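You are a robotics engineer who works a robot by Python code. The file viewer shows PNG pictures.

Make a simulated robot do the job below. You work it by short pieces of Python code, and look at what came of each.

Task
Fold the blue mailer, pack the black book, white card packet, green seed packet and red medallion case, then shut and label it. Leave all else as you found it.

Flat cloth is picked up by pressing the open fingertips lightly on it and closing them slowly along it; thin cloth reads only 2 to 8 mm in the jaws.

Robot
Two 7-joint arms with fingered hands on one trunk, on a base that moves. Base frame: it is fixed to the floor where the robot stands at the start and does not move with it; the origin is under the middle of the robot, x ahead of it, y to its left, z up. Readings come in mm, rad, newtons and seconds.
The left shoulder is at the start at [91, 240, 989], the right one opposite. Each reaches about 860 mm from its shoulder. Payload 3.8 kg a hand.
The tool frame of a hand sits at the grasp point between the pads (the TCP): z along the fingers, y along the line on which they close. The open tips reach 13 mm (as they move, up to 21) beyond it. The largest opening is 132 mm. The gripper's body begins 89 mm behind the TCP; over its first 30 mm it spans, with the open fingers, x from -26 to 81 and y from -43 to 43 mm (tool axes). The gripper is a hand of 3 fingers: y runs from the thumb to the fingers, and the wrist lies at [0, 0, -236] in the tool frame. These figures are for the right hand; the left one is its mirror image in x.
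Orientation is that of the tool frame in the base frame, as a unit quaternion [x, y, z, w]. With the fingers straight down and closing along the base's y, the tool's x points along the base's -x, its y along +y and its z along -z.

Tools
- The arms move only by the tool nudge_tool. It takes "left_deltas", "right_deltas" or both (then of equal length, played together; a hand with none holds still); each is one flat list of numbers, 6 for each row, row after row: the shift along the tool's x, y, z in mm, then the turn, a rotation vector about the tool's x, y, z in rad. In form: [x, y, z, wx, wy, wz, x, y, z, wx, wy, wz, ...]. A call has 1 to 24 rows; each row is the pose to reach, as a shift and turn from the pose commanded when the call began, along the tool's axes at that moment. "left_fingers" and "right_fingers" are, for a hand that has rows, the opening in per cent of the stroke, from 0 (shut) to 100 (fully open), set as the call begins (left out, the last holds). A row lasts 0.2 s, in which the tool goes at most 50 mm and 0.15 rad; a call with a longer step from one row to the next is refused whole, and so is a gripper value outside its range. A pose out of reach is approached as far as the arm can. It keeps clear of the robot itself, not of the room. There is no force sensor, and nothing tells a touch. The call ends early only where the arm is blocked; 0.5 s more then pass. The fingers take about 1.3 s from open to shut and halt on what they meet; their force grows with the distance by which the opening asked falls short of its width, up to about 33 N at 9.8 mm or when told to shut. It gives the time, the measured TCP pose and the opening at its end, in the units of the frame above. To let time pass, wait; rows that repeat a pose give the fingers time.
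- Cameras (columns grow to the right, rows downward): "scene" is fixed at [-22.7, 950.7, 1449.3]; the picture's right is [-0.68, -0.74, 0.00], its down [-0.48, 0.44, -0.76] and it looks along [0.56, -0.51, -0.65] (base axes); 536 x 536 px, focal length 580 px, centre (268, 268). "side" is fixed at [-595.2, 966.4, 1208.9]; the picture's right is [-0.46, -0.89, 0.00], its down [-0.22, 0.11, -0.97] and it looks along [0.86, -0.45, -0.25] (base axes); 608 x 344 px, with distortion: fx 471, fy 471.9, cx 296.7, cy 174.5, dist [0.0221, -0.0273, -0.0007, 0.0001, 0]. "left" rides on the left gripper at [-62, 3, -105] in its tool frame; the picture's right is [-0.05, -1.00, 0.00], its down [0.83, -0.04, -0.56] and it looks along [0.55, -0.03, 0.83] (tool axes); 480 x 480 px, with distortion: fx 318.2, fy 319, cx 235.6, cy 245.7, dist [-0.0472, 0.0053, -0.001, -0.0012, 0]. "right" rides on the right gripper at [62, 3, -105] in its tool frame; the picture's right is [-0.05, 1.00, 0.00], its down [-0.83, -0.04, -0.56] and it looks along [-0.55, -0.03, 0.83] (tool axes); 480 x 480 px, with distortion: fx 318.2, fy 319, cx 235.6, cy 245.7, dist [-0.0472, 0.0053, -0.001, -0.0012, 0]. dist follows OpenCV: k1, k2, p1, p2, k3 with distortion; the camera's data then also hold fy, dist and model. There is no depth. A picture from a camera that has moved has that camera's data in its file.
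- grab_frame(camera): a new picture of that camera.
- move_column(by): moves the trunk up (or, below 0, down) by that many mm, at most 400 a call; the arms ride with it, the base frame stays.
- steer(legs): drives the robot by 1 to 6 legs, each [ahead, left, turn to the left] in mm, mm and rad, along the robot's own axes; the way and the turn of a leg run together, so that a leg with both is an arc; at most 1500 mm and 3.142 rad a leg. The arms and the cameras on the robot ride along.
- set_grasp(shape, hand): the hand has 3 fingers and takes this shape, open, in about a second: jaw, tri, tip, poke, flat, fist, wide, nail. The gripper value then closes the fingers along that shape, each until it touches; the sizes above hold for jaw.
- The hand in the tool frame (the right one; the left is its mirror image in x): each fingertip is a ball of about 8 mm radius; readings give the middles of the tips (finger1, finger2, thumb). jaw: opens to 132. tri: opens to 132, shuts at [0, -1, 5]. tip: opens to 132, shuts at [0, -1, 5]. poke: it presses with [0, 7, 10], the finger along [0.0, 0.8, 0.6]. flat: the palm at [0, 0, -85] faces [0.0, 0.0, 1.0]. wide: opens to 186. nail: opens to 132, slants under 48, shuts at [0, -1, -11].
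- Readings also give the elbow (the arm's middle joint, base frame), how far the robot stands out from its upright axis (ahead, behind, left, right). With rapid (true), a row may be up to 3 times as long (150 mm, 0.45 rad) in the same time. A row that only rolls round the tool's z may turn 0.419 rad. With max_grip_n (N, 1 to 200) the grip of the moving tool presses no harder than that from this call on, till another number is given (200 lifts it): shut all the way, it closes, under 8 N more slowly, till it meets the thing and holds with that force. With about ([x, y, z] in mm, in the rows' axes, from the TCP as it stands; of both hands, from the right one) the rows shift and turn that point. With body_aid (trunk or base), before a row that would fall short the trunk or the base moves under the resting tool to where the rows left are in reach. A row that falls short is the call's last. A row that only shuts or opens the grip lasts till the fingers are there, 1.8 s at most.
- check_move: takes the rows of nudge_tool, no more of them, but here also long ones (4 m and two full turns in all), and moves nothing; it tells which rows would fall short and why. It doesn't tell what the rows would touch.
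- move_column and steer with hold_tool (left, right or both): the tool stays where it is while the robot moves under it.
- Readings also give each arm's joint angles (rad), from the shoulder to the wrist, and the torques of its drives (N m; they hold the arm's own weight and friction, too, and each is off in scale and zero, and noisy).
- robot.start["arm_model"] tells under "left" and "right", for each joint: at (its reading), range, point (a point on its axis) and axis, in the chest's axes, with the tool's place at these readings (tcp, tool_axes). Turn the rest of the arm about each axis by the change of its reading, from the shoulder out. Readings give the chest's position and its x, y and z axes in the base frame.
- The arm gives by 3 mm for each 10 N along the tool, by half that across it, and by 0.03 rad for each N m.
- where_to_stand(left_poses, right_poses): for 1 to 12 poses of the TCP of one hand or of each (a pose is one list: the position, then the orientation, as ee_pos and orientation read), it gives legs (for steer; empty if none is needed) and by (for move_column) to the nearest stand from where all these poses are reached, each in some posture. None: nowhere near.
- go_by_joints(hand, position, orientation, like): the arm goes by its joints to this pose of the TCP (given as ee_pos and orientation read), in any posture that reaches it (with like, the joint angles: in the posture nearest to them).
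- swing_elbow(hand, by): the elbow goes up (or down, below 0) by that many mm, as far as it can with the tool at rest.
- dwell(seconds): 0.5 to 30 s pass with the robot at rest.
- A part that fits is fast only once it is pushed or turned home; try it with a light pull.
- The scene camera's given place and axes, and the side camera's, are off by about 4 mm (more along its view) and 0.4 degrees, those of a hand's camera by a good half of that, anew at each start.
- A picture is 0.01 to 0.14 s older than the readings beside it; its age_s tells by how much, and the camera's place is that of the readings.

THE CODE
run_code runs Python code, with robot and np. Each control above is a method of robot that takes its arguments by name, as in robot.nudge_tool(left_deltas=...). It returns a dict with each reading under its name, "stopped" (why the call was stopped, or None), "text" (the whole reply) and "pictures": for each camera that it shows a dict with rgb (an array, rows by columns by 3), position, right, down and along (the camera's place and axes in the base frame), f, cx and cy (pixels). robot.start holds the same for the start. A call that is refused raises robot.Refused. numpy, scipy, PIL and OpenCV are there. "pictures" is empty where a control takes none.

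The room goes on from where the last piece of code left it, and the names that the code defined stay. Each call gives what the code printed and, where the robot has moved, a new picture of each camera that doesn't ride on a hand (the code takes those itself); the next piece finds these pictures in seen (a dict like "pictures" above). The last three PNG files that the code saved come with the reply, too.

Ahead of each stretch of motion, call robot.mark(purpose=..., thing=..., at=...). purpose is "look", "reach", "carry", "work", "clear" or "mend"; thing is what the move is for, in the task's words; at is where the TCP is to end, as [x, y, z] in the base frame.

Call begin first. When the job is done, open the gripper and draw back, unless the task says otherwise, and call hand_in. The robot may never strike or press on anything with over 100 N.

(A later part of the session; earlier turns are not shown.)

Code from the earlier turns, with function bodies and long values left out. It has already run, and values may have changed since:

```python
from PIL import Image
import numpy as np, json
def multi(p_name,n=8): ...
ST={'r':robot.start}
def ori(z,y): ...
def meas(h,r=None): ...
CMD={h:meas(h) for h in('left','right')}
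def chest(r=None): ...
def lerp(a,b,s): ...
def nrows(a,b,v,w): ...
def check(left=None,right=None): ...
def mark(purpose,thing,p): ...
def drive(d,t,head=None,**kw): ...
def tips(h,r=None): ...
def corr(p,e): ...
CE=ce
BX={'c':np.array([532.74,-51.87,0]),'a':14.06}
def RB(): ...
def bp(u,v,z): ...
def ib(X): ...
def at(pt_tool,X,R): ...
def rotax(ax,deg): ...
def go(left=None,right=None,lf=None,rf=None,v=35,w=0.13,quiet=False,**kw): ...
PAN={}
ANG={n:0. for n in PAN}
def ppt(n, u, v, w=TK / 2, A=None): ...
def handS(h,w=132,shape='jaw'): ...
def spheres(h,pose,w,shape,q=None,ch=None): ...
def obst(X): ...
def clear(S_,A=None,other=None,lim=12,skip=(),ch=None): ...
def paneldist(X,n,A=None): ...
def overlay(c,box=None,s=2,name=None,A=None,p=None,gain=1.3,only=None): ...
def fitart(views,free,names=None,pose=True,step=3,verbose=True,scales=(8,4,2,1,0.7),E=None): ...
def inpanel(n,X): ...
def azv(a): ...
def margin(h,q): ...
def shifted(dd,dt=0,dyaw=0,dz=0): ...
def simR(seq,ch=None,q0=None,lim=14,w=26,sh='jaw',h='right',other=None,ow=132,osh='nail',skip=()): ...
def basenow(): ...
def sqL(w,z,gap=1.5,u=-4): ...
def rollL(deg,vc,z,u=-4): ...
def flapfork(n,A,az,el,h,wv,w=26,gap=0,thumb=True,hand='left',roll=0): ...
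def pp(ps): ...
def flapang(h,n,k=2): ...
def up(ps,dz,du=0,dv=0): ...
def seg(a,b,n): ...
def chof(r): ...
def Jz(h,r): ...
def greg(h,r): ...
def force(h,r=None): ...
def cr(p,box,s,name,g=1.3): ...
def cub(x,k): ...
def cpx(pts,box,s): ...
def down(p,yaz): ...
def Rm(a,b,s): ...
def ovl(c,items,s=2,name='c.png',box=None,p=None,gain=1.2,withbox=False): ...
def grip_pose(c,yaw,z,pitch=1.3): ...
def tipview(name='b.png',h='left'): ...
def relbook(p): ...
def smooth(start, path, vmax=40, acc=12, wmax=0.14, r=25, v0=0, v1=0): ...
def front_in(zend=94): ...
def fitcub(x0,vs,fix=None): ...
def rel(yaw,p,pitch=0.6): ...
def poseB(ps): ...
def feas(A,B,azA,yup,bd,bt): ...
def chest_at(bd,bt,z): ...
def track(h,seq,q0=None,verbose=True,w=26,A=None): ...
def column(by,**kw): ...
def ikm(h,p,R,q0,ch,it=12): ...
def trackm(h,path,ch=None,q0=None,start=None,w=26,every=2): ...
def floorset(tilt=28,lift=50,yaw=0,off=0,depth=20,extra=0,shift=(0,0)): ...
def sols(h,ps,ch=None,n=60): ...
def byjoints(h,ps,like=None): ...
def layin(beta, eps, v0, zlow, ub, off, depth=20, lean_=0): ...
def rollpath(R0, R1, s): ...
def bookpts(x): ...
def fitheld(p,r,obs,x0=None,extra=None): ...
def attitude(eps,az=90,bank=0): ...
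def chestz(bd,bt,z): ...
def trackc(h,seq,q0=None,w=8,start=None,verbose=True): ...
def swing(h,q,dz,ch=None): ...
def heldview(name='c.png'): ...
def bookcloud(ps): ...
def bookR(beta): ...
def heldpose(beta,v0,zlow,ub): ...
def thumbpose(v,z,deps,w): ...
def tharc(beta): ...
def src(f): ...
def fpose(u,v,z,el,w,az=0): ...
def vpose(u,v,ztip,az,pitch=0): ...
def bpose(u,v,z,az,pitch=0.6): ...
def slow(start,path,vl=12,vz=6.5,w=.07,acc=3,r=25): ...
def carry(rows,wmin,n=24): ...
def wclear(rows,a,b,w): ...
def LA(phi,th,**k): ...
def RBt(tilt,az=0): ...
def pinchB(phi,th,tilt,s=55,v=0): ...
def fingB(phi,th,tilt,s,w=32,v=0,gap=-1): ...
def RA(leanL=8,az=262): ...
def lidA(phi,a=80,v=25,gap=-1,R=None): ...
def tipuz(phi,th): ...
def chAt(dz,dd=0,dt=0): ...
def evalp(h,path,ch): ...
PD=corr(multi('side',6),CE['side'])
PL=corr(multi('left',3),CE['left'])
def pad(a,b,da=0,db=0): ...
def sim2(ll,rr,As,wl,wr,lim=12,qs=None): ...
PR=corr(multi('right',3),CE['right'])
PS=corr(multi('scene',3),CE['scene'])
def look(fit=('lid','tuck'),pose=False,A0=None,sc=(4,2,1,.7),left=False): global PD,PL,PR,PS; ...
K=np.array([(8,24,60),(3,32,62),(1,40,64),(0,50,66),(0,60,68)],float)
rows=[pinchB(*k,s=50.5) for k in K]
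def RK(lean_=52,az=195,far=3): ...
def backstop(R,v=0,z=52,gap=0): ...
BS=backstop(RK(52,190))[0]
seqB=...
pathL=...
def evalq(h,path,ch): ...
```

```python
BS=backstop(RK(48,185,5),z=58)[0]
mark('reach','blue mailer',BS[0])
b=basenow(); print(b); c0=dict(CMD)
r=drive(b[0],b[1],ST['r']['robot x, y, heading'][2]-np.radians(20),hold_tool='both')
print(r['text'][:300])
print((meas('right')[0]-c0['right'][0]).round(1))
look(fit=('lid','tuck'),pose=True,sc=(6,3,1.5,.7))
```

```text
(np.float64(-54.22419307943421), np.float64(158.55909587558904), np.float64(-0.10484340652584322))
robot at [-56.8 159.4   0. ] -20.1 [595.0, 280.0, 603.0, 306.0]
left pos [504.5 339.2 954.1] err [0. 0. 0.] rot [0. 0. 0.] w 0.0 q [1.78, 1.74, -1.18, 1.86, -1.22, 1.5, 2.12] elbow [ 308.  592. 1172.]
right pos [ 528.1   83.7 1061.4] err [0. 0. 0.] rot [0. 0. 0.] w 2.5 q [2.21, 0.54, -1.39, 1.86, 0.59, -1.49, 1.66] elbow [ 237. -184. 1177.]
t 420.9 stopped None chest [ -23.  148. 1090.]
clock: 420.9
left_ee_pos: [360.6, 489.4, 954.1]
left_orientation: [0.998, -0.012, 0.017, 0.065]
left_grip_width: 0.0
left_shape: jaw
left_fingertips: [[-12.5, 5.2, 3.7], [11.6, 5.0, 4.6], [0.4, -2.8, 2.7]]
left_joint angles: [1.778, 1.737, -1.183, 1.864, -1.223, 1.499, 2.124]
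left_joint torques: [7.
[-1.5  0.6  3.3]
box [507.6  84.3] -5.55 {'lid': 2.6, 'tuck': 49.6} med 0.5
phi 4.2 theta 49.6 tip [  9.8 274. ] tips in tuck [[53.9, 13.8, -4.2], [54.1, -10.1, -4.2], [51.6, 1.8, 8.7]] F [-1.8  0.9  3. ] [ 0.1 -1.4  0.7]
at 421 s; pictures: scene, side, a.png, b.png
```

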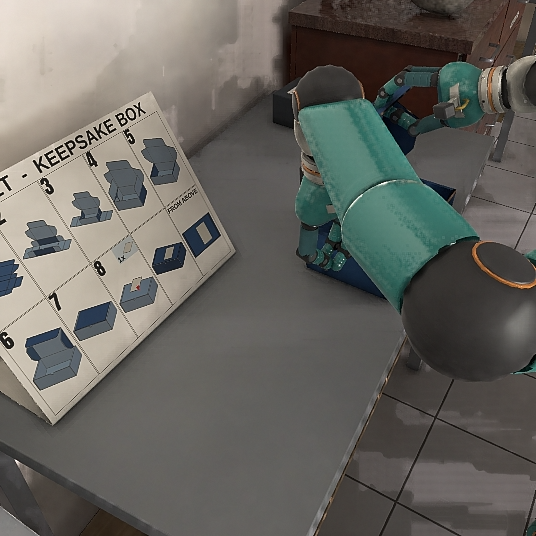

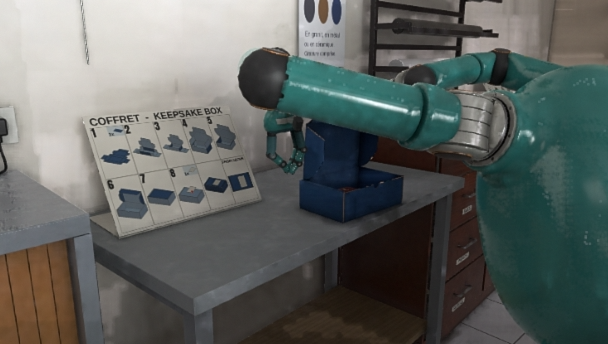

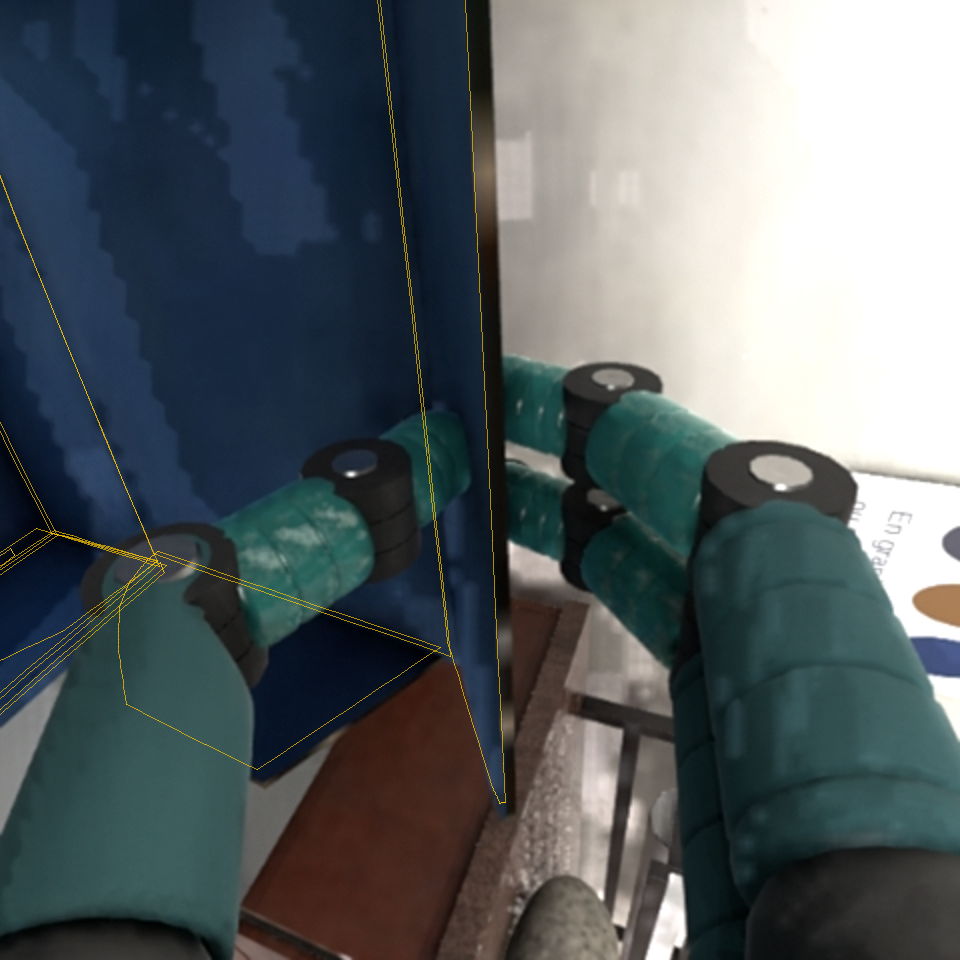

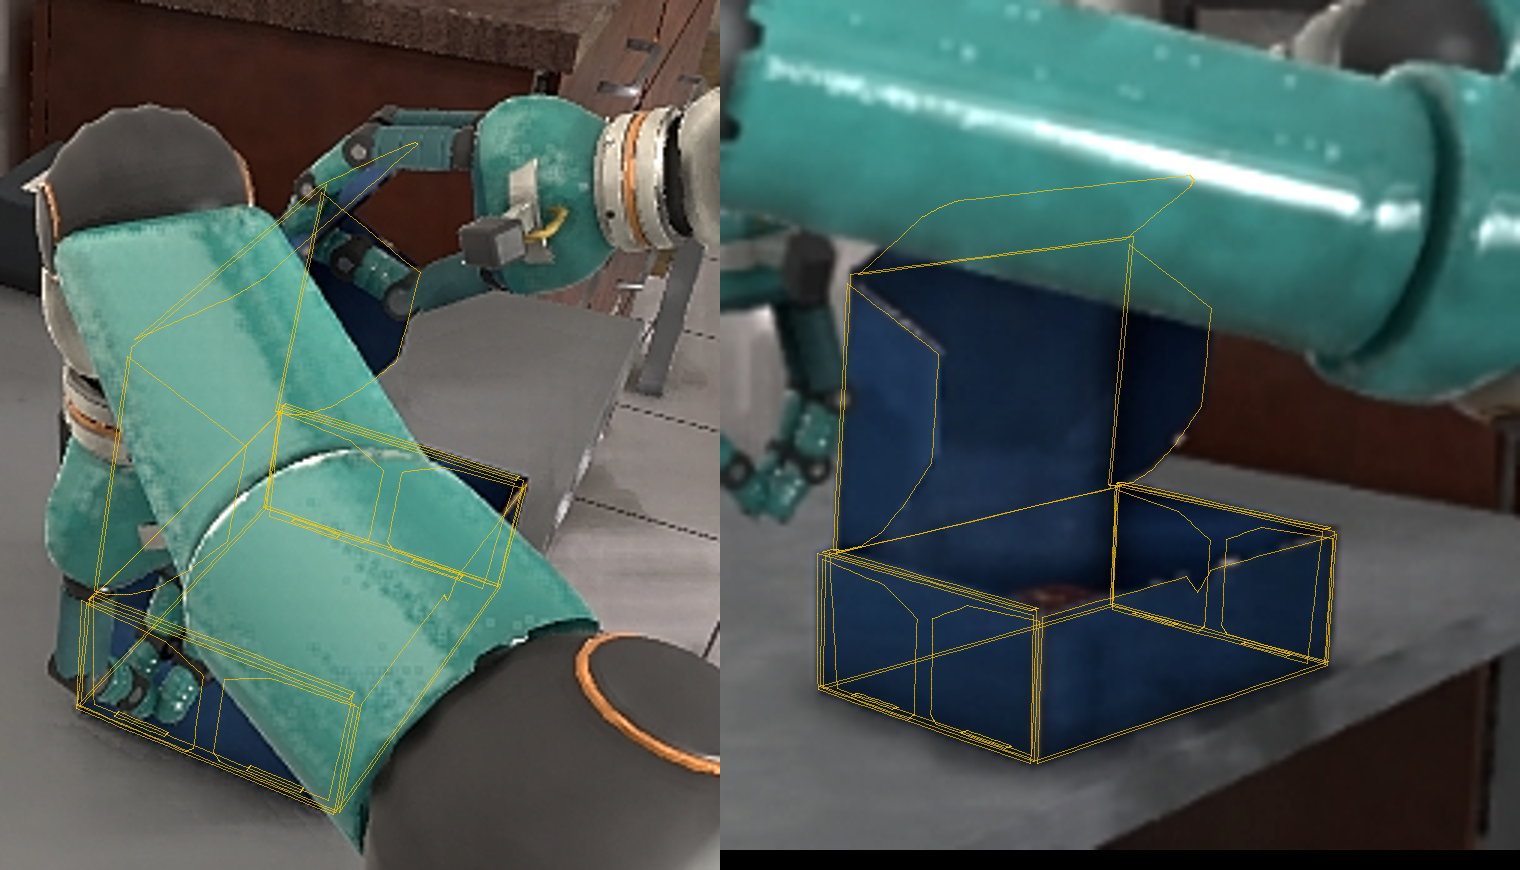

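```python
CMD['right']=c0['right']; CMD['left']=c0['left']
BS,parts,xi=backstop(RK(48,185,5),z=58); print(parts,BS[0].round(),ib(BS[0]).round())
pl=[(bp(95,200,125),RK(25,220,2)),(ib(BS[0])*0+up(BS,50,14,120)[0],RK(42,192,5)),up(BS,12,12,25),up(BS,0,5,0)]
ll=smooth(CMD['left'],pl,vmax=42,acc=12,wmax=.145,r=25); print(len(ll))
ll_,rr_=pad(ll,[CMD['right']])
qs=sim2(ll_,rr_,ANG,0,2,lim=22)
```

```text
{'f0': 0.0, 'f1': 4.0, 'palm': 9.2, 'wrist': 14.3, 'f2': 22.4, 'cuff': 24.0, 'cam': 28.0, 't2': 50.3, 'blk': 51.2, 't1': 60.1, 't0': 76.4} [634.  35. 833.] [130. -36.  33.]
15
0 L E0 m0.54 j6 [] R E0 m0.52 j6 ['f2-tuck -4'] gap 148 palm cam
1 L E0 m0.56 j6 [] R E0 m0.52 j6 ['f2-tuck -4'] gap 151 palm cam
2 L E0 m0.59 j6 [] R E0 m0.52 j6 ['f2-tuck -4'] gap 157 palm cam
3 L E0 m0.60 j6 [] R E0 m0.52 j6 ['f2-tuck -4'] gap 167 palm cam
4 L E0 m0.60 j6 [] R E0 m0.52 j6 ['f2-tuck -4'] gap 179 f0 f2
5 L E0 m0.59 j6 [] R E0 m0.52 j6 ['f2-tuck -4'] gap 177 f0 f2
6 L E0 m0.61 j6 [] R E0 m0.52 j6 ['f2-tuck -4'] gap 170 f0 f2
7 L E0 m0.64 j6 [] R E0 m0.52 j6 ['f2-tuck -4'] gap 161 f0 f2
8 L E0 m0.66 j6 ['f0-lid 15', 'f0-flapL 16'] R E0 m0.52 j6 ['f2-tuck -4'] gap 156 f0 f2
9 L E0 m0.65 j6 ['f0-lid 14', 'f0-flapL 14'] R E0 m0.52 j6 ['f2-tuck -4'] gap 154 f0 t2
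10 L E0 m0.68 j6 ['f0-lid 16', 'f0-flapL 22'] R E0 m0.52 j6 ['f2-tuck -4'] gap 150 f0 t2
11 L E0 m0.74 j6 ['f0-back 15', 'f0-lid 14'] R E0 m0.52 j6 ['f2-tuck -4'] gap 145 f0 t2
12 L E0 m0.75 j4 ['f0-back 11', 'f0-lid 12'] R E0 m0.52 j6 ['f2-tuck -4'] gap 137 fore cam
13 L E0 m0.75 j4 ['f0-back 8', 'f0-lid 12', 'f2-table 19'] R E0 m0.52 j6 ['f2-tuck -4'] gap 129 fore cam
14 L E0 m0.75 j4 ['f0-back 5', 'f0-lid 9', 'fore-flapL 16', 'f2-table 14'] R E0 m0.52 j6 ['f2-tuck -4'] gap 125 fore cam
at 421 s; pictures: none, as the robot has not moved
```

```python
go(left=ll,v=50,w=.15,max_grip_n=200)
look(fit=('lid','tuck'),pose=True,sc=(3,1.5,.7),left=True)
X,r_,n=spheres('left',meas('left'),0,'jaw'); print((paneldist(X,'back',ANG)-r_).min())
```

```text
left pos [640.6  32.4 835.7] err [ 2.1 -2.5  2.6] rot [ 0.2 -0.2 -0.3] w 0.0 q [1.61, 0.78, -0.98, 0.75, -1.03, 1.19, 0.47] elbow [ 419.  356. 1023.]
right pos [ 526.9   83.7 1062.1] err [-2.8  0.6  4. ] rot [ 0.1 -0.  -0.3] w 2.5 q [2.21, 0.54, -1.39, 1.86, 0.6, -1.5, 1.66] elbow [ 241. -185. 1181.]
t 424.3 stopped None chest [ -22.  147. 1090.]
box [505.3  85. ] -5.37 {'lid': 1.8, 'tuck': 49.6} med 0.51
phi 3.4 theta 49.6 tip [ 12.4 274.9] tips in tuck [[54.9, 13.2, -3.4], [55.2, -10.7, -3.4], [52.5, 1.1, 9.4]] F [-1.4 -0.5  2.3] [-1.3  0.9  2.3]
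9.835603380500679
at 424 s; pictures: scene, side, a.png, b.png, c.png
```

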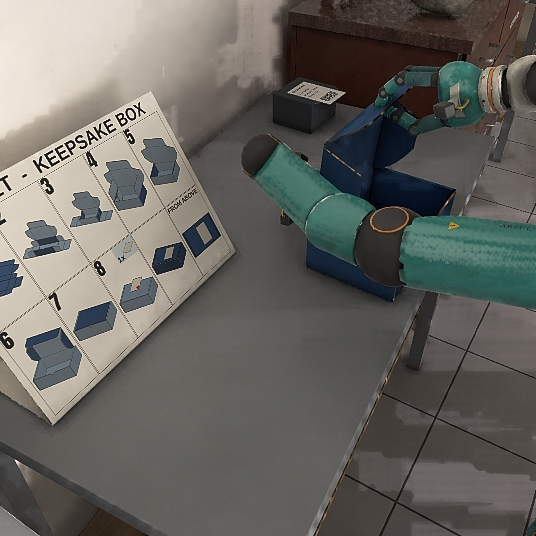

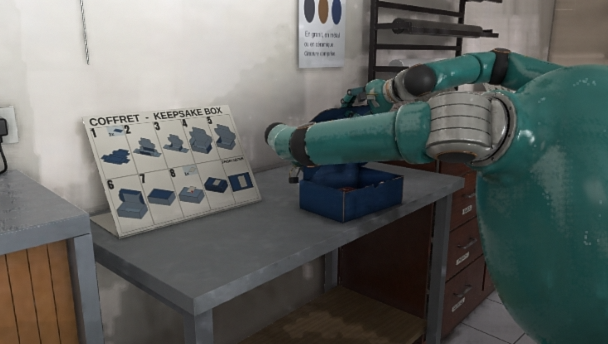

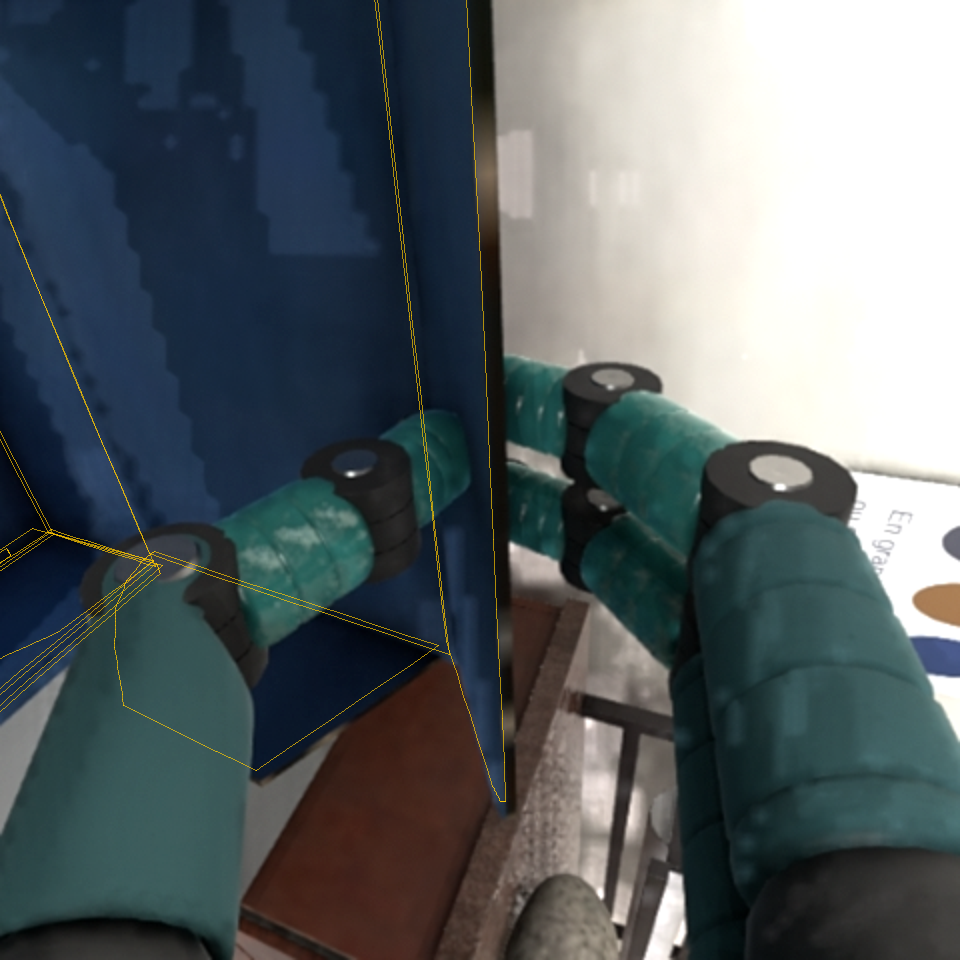

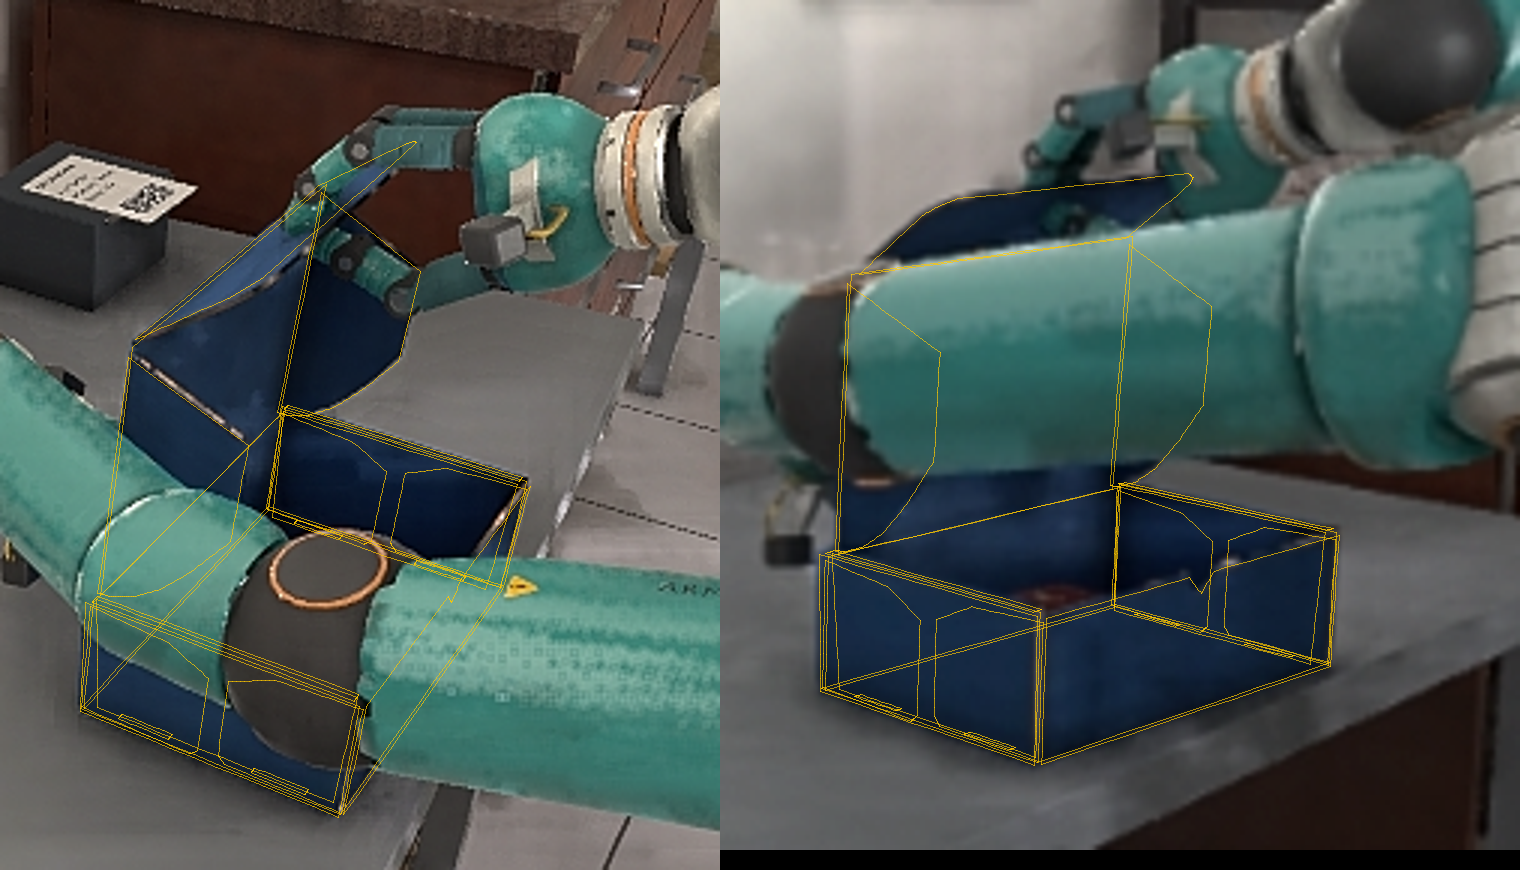

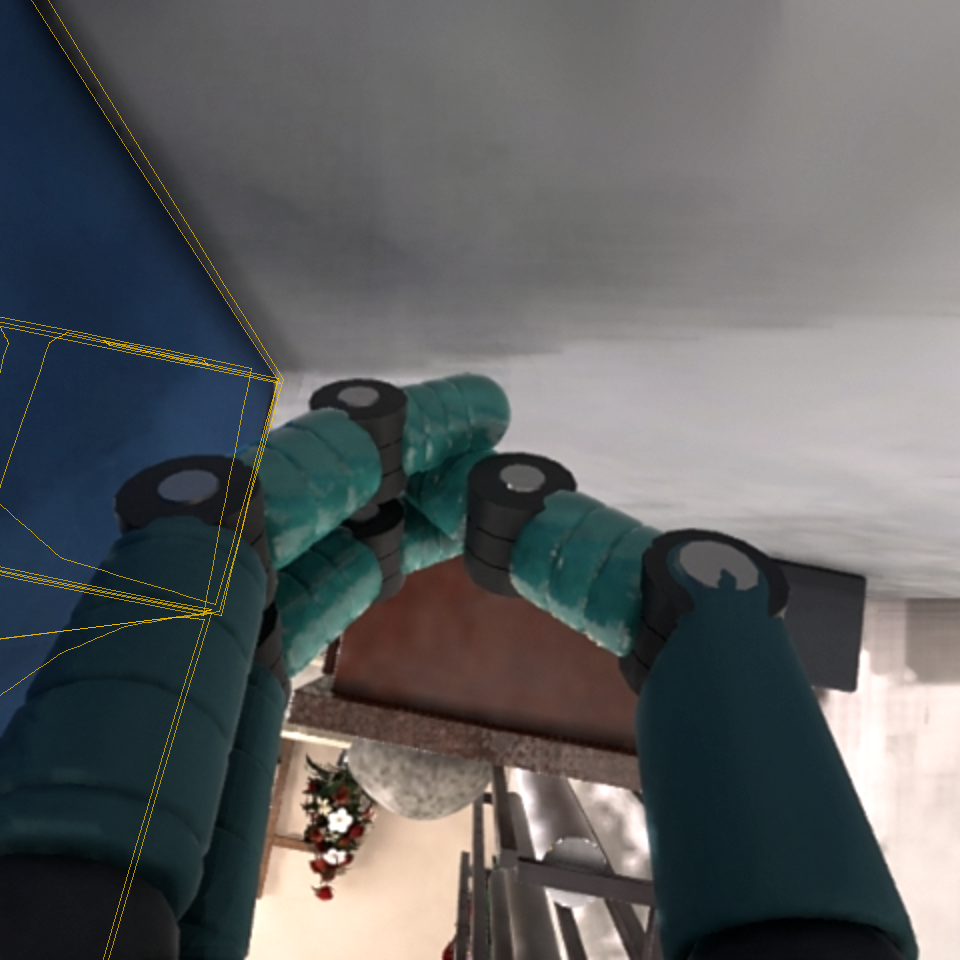

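```python
print(np.round(ST['r']['left_fingertips'],1).tolist())
for far,ln in ((5,48),(9,48),(9,54)):
    B_=backstop(RK(ln,185,far),z=58,gap=-5)[0]; q=ikm('left',*B_,np.array(ST['r']['left_joint angles']),chest())[0]
    print(far,ln,q.round(1),[clear(spheres('left',B_,0,'jaw',q,chest()),LA(p,100),lim=25) for p in (3,20)])
print([ (inpanel('tuck',x)-[310,0,0]).round(1).tolist() for x in tips('right')], ib(pinchB(3.4,49.6,68,53.5)[0]).round(1), ib(CMD['right'][0]).round(1), ib(meas('right')[0]).round(1))
```

```text
[[-12.2, -0.8, 1.5], [11.9, 0.0, 2.2], [-0.2, 2.9, 0.0]]
5 48 [ 1.6  0.8 -1.   0.9 -1.   1.1  0.5] [['f0-back -5', 'f0-lid -1', 'fore-flapL 14', 'f2-table 14'], ['f0-back -5', 'f0-lid -1', 'f2-table 14']]
9 48 [ 1.6  0.8 -1.   0.8 -1.   1.2  0.5] [['f0-back -5', 'f0-lid 1', 'fore-flapL 17', 'f2-table 12'], ['f0-back -5', 'f0-lid 1', 'f2-table 12']]
9 54 [ 1.5  0.8 -0.9  0.8 -1.   1.2  0.5] [['f0-back -5', 'f0-lid 1', 'f2-table 16'], ['f0-back -5', 'f0-lid 1', 'f2-table 16']]
[[54.9, 13.2, -3.4], [55.2, -10.7, -3.4], [52.5, 1.1, 9.4]] [ 21.9  -0.  264.8] [ 24.4   0.4 258.1] [ 21.6   0.7 262.1]
at 424 s; pictures: none, as the robot has not moved
```

```python
BS=backstop(RK(52,185,8),z=58,gap=-6)[0]
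ll=[lerp(CMD['left'],BS,f) for f in (.45,.85,1)]
rr=[pinchB(*k,s=53.5) for k in ((3.5,60,68.5),(3.5,68,69.5),(3.5,77,71),(3.5,85,72),(3.5,90,73))]
ll,rr=pad(ll,rr,0,2)
mark('work','blue mailer',rr[-1][0])
go(left=ll,right=rr,v=50,w=.15)
look(A0=dict(tuck=85),pose=True,sc=(8,4,2,1,.7),left=True)
print(np.round(ST['r']['right_fingertips'],1).tolist())
```

```text
left pos [624.3  32.9 837.8] err [ 0.  -2.9  4.1] rot [ 0.2  0.  -0.5] w 0.0 q [1.55, 0.81, -0.94, 0.84, -0.98, 1.17, 0.5] elbow [ 415.  377. 1010.]
right pos [ 513.1   85.1 1033.8] err [-2.9  1.1  4.9] rot [ 0.6 -0.4 -0.1] w 1.9 q [2.15, 0.52, -1.46, 1.95, 0.41, -1.56, 1.77] elbow [ 243. -185. 1152.]
t 426.2 stopped None chest [ -23.  147. 1090.]
box [504.1  81.5] -5.41 {'lid': 2.5, 'tuck': 85.3} med 1.49
phi 4.1 theta 85.3 tip [ -4.6 232.7] tips in tuck [[53.6, 15.5, -6.3], [53.8, -7.9, -6.8], [56.2, 5.2, 7.8]] F [-0.7  0.1  5.7] [-0.9 -0.3  0.7]
[[11.1, 6.1, 3.2], [-12.3, 6.8, 2.8], [0.7, -8.1, 4.6]]
at 426 s; pictures: scene, side, a.png, b.png, c.png
```

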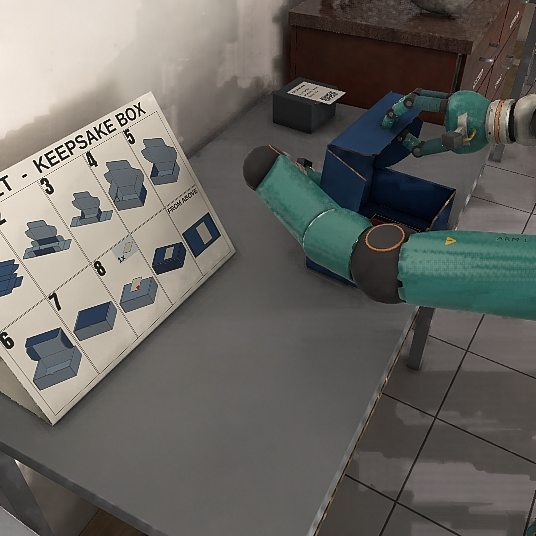

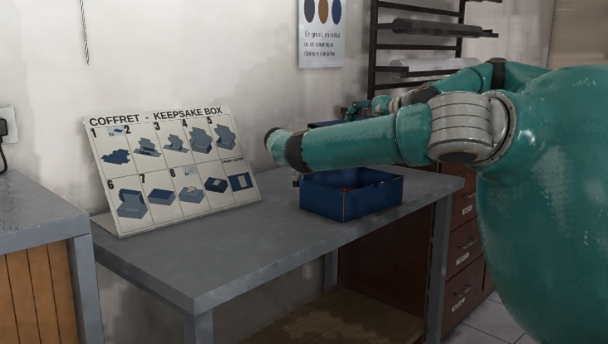

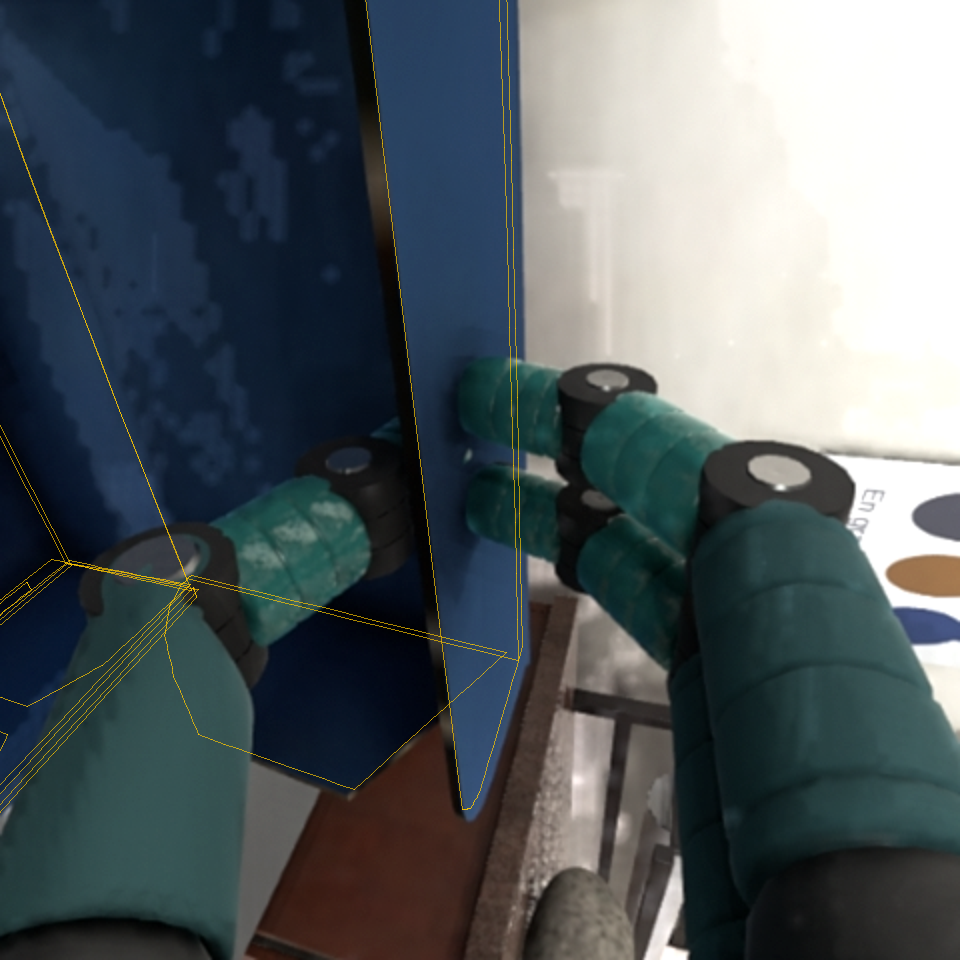

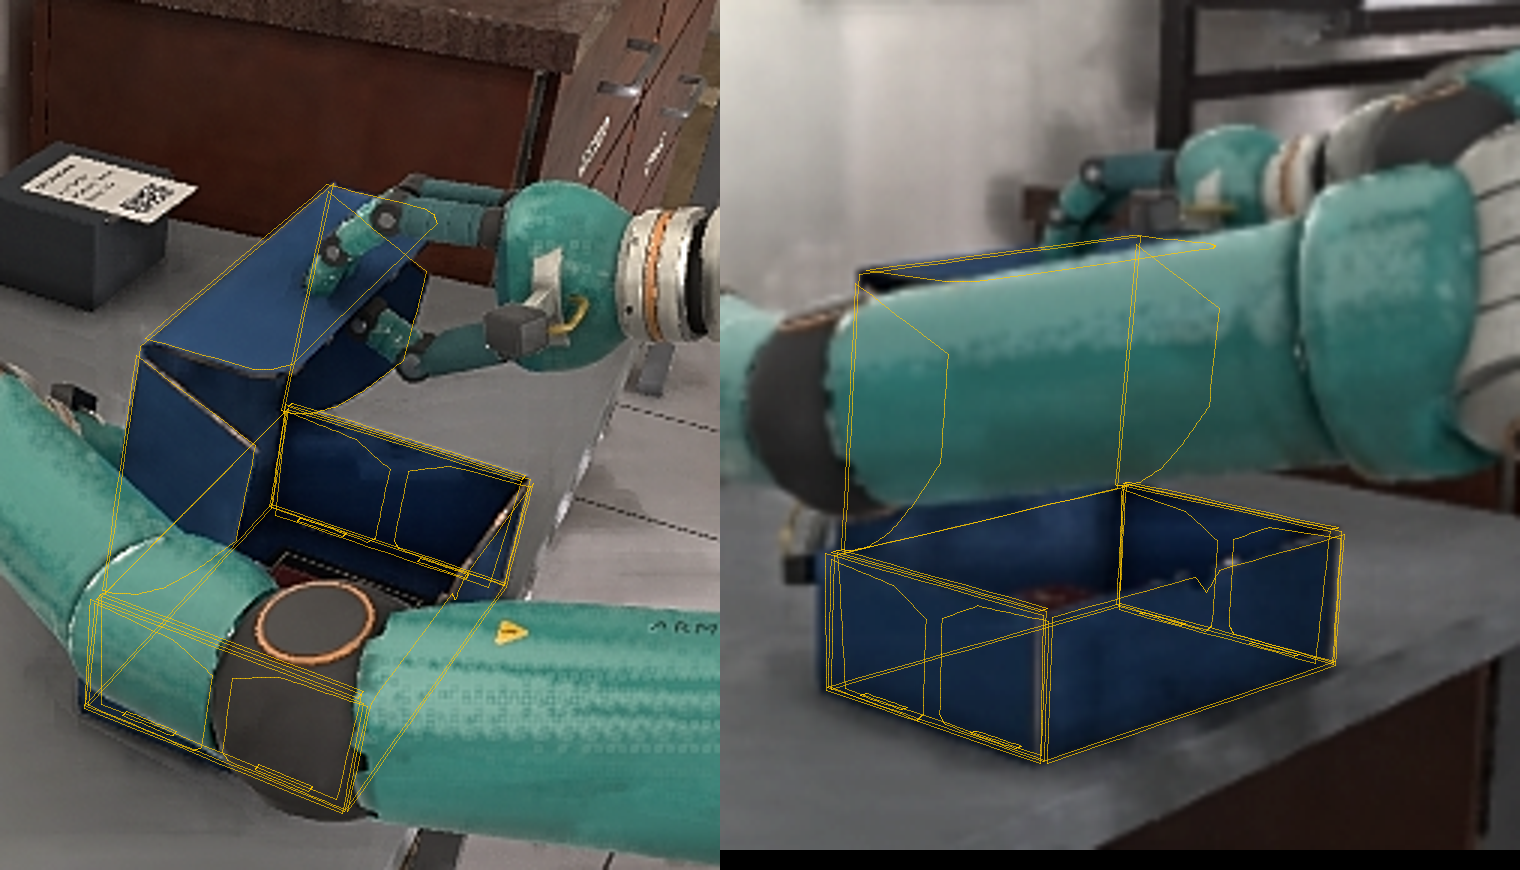

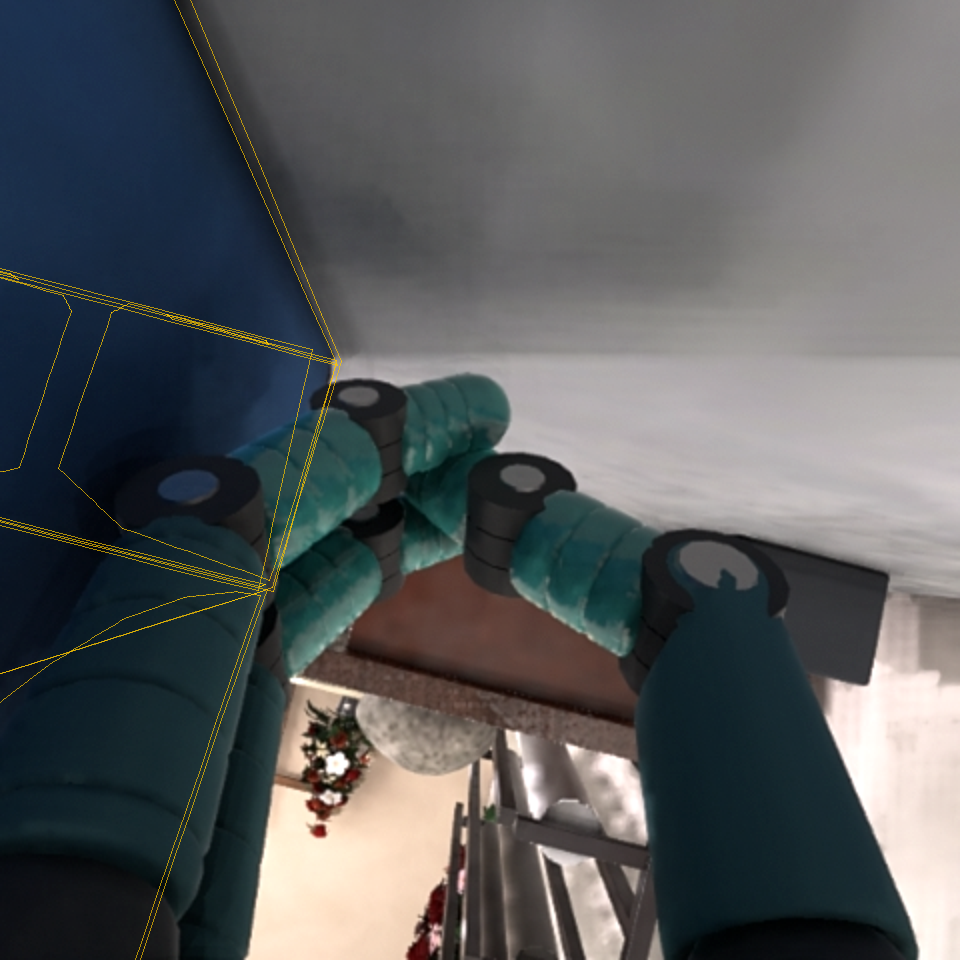

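```python
fitart([PS,PD],['lid','tuck'],pose=True,scales=(3,1.5,.7)); fitart([PR,PS,PD],['lid','tuck'],pose=False,scales=(3,1.5,.7))
print([(inpanel('tuck',x)-[310,0,0]).round(1).tolist() for x in tips('right')])
seq=[(pinchB(7,93,77,54.5),LA(7,93),2),(pinchB(10,98,80,54.5),LA(10,98),2),(fingB(10,99,80,54,w=20),LA(10,99),20),(fingB(15,100,78,53,w=20),LA(15,100),20),(fingB(21,101,76,52,w=20),LA(21,101),20)]
simR(seq,lim=8,h='right',ow=0,osh='jaw')
print([ib(s[0][0]).round(1) for s in seq],ib(CMD['right'][0]).round(1))
```

```text
box [507.1  84. ] -5.37 {'lid': 4.2, 'tuck': 86.6} med 0.85
box [507.1  84. ] -5.37 {'lid': 4.2, 'tuck': 82.6} med 1.67
[[51.8, 12.7, -5.8], [52.0, -10.8, -6.4], [54.1, 2.4, 8.3]]
0 ok m0.36 j6 q7 1.6 elb [ 247. -192. 1085.] cab 305 ['t2-tuck -1']
1 ok m0.33 j6 q7 1.6 elb [ 247. -191. 1073.] cab 303 ['t2-tuck -3']
2 ok m0.32 j6 q7 1.7 elb [ 246. -191. 1067.] cab 302 ['f2-tuck -1']
3 ok m0.29 j6 q7 1.7 elb [ 247. -190. 1067.] cab 302 ['f2-tuck -1']
4 ok m0.26 j6 q7 1.7 elb [ 247. -189. 1065.] cab 303 ['f2-tuck -1']
[array([  1.1,   0. , 221.6]), array([ -5.1,  -0. , 212.8]), array([-10.4,  -0. , 202.1]), array([-21.8,  -0. , 194.4]), array([-34.7,   0. , 184.1])] [  8.8   0.8 228.9]
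at 426 s; pictures: none, as the robot has not moved
```

```python
go(right=[seq[0][0],seq[1][0]],v=50,w=.15,quiet=True)
go(right=[seq[2][0],seq[2][0],seq[3][0],seq[4][0]],rf=16,v=50,w=.15)
DZ=2.5
def look(fit=('lid','tuck'),pose=False,A0=None,sc=(4,2,1,.7),left=False):
    global PR,PS,PD,PL
    if A0: ANG.update(A0)
    PR=corr(multi('right',3),CE['right']); PS=corr(multi('scene',4),CE['scene']); PD=corr(multi('side',4),CE['side']); PL=corr(multi('left',3),CE['left'])
    PR['position']=PR['position']-[0,0,DZ]; PL['position']=PL['position']-[0,0,DZ]
    if fit: fitart([PR,PS,PD],list(fit),pose=False,scales=sc,verbose=False)
    if pose: fitart([PR,PS,PD],list(fit),pose=True,scales=(3,1.5,.7))
    print('phi %.1f theta %.1f'%(ANG['back']+ANG['lid']-90,ANG['tuck']),'tip',tipuz(ANG['back']+ANG['lid']-90,ANG['tuck'])[0],'tips in tuck',[(inpanel('tuck',x-[0,0,DZ])-[310,0,0]).round(1).tolist() for x in tips('right')],'F',force('right').round(1),force('left').round(1))
    overlay('right',(0,0,480,480),2,'a.png',p=PR)
    a=overlay('scene',(280,60,520,320),3.4,None,p=PS); b=overlay('side',(280,90,430,240),5,None,p=PD); im=Image.new('RGB',(a.width+b.width,max(a.height,b.height))); im.paste(a,(0,0)); im.paste(b,(a.width,0)); im.save('b.png')
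    if left: overlay('left',(0,0,480,480),2,'c.png',p=PL)
look(A0=dict(lid=21+90-ANG['back'],tuck=97),pose=True,sc=(12,8,4,2,1))
print(np.round(ST['r']['right_fingertips'],1).tolist())
```

```text
left pos [626.8  33.5 836.9] err [ 2.5 -2.3  3.2] rot [ 0.2  0.  -0.5] w 0.0 q [1.54, 0.82, -0.94, 0.84, -0.98, 1.17, 0.5] elbow [ 414.  376. 1012.]
right pos [470.7  87.4 989. ] err [-1.9  0.1  4.9] rot [ 0.4 -0.4 -0. ] w 27.3 q [2.08, 0.47, -1.56, 2.08, 0.25, -1.72, 1.9] elbow [ 255. -178. 1124.]
t 428.4 stopped None chest [ -22.  147. 1090.]
box [504.   82.2] -5.84 {'lid': 17.6, 'tuck': 95.6} med 0.84
phi 19.2 theta 95.6 tip [-38.2 193.6] tips in tuck [[51.8, 13.5, -8.6], [50.2, -11.1, -8.0], [79.6, 1.9, 26.4]] F [-2.   0.2  3.4] [-1.2  0.1  1.3]
[[11.8, 24.8, 4.1], [-12.8, 25.4, 5.5], [-0.1, -19.9, 4.0]]
at 429 s; pictures: scene, side, a.png, b.png
```

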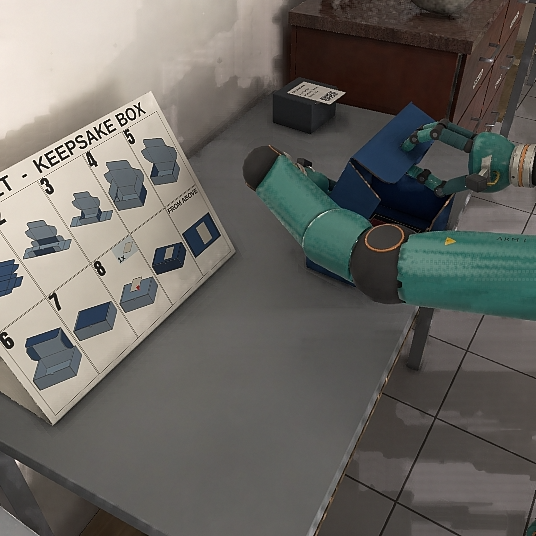

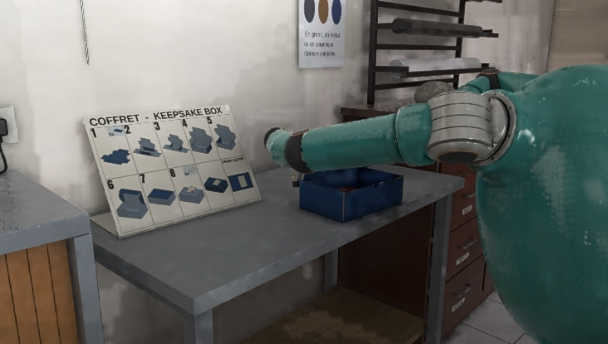

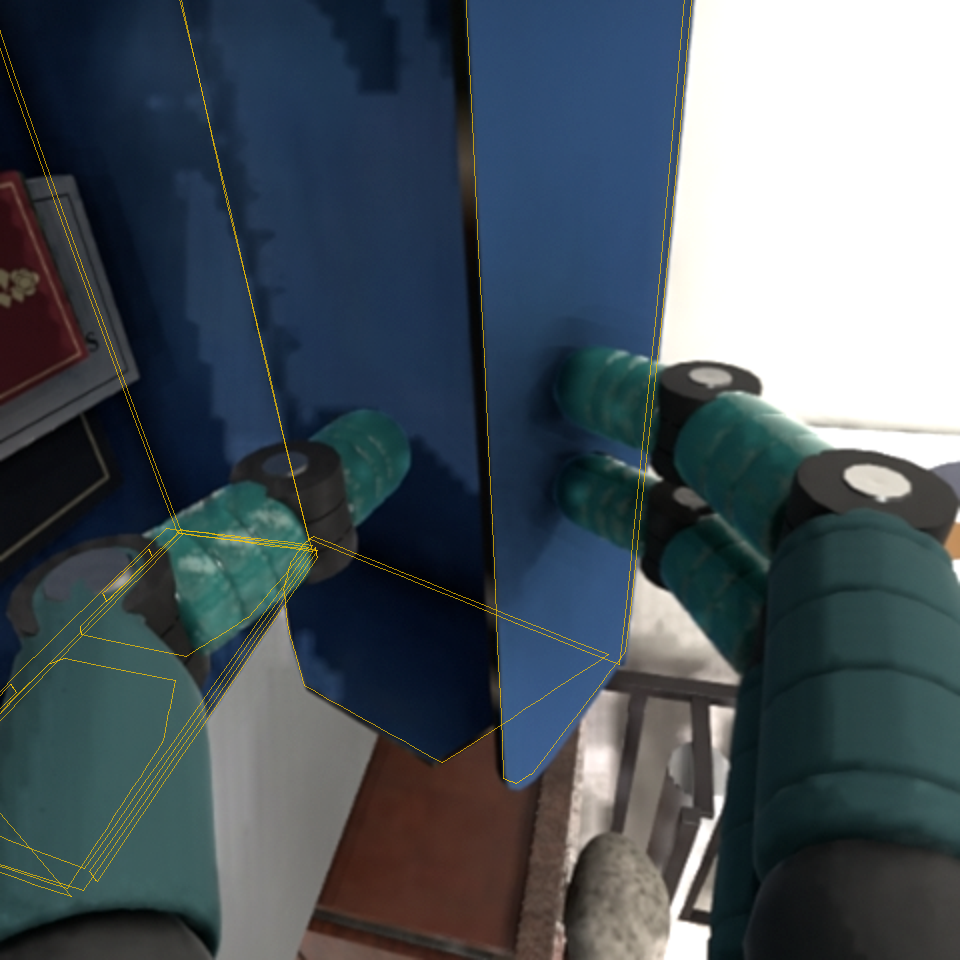

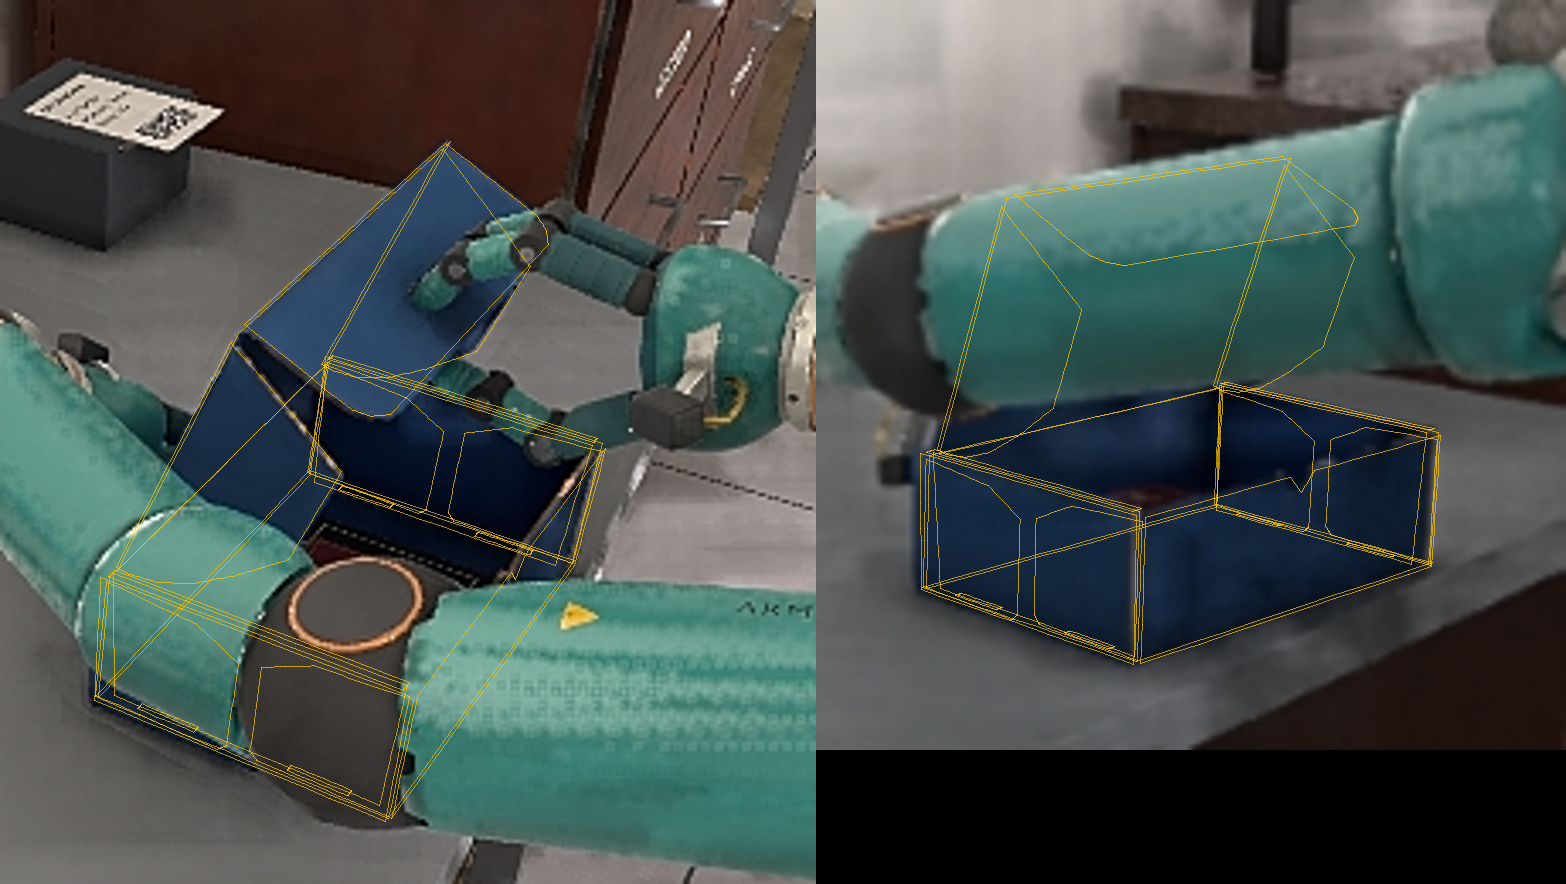

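```python
def sOf(phi,th,tilt): return 52-8*np.radians((phi+th-tilt)-46)
def arcB(phi,th,tilt): return fingB(phi,th,tilt,sOf(phi,th,tilt),w=20)
KB=[(26,101,74),(32,101,72),(38,101,70),(43,101,68),(50,102,65),(56,103,62),(60,104,60),(66,104,58),(71,103,56)]
simR([(arcB(*k),LA(k[0],k[1]),22) for k in KB],lim=60,h='right',ow=0,osh='jaw',skip=tuple(k for k in PAN if k not in('front','lid'))+('table',))
check(right=[arcB(*k) for k in KB]);
```

```text
0 ok m0.22 j6 q7 1.7 elb [ 248. -188. 1066.] cab 303 ['t0-front 55', 'f2-lid 41']
1 ok m0.20 j6 q7 1.7 elb [ 248. -186. 1065.] cab 304 ['t1-front 50', 'f2-lid 40']
2 ok m0.18 j6 q7 1.8 elb [ 248. -184. 1063.] cab 305 ['t1-front 44', 'f2-lid 39']
3 ok m0.18 j6 q7 1.8 elb [ 249. -183. 1062.] cab 305 ['t2-front 36', 'f2-lid 38']
4 ok m0.18 j6 q7 1.8 elb [ 249. -182. 1059.] cab 305 ['t2-front 21', 'f2-lid 35']
5 ok m0.20 j6 q7 1.8 elb [ 248. -182. 1057.] cab 305 ['t2-front 11', 'f2-lid 31']
6 ok m0.21 j6 q7 1.8 elb [ 248. -183. 1055.] cab 305 ['t2-front 7', 'f1-lid 27']
7 ok m0.23 j6 q7 1.8 elb [ 247. -183. 1049.] cab 305 ['t2-front 8', 'f1-lid 22']
8 ok m0.25 j6 q7 1.8 elb [ 246. -183. 1046.] cab 304 ['f2-front 2', 'f1-lid 19']
every row is in reach
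right fingertips at the last pose, as now bent (base frame): [[368.0, 242.0, 894.0], [375.0, 219.0, 894.0], [346.0, 224.0, 857.0]]
at 429 s; pictures: scene, side
```

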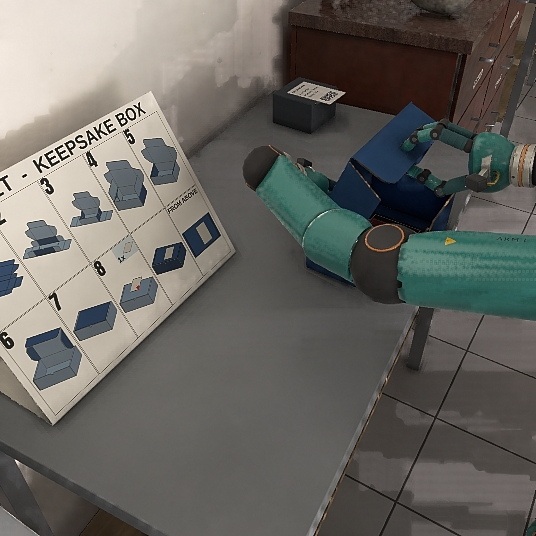

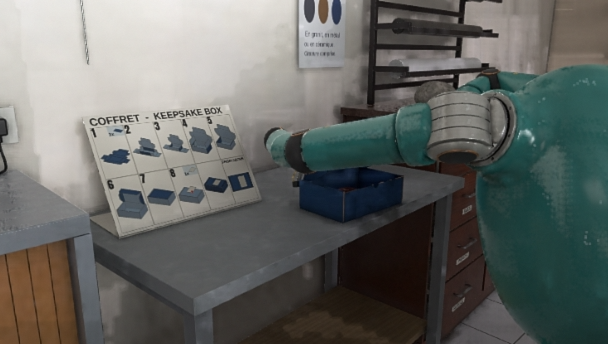

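```python
KB=[(24,101,75),(30,101,72),(36,101,69),(41,101,66),(43,101,65)]
mark('work','blue mailer',arcB(71,103,50)[0])
go(right=[arcB(*k) for k in KB],v=50,w=.15)
look(A0=dict(lid=42+90-ANG['back'],tuck=97),pose=True,sc=(12,8,4,2,1))
print(np.round(ST['r']['right_fingertips'],1).tolist(),sOf(43,101,65))
```

```text
left pos [626.4  33.4 836.8] err [ 2.1 -2.3  3.1] rot [ 0.2  0.  -0.5] w 0.0 q [1.54, 0.81, -0.94, 0.84, -0.98, 1.17, 0.5] elbow [ 414.  375. 1012.]
right pos [427.3  94.1 945.2] err [-3.6  4.4  3.1] rot [ 0.5 -0.2 -0. ] w 22.2 q [2.02, 0.45, -1.51, 2.16, 0.41, -1.78, 1.9] elbow [ 250. -177. 1106.]
t 430.3 stopped None chest [ -23.  147. 1090.]
box [504.2  84.4] -5.54 {'lid': 41.1, 'tuck': 99.2} med 0.49
phi 42.7 theta 99.2 tip [-71.4 134.9] tips in tuck [[51.7, 13.7, -9.2], [48.9, -9.9, -9.5], [87.6, 2.3, -1.1]] F [-2.2 -0.   2.9] [-0.9 -1.1 -0. ]
[[11.7, 16.8, 4.3], [-11.9, 19.8, 4.7], [-0.1, -19.9, 4.0]] 47.39233077473497
at 430 s; pictures: scene, side, a.png, b.png
```

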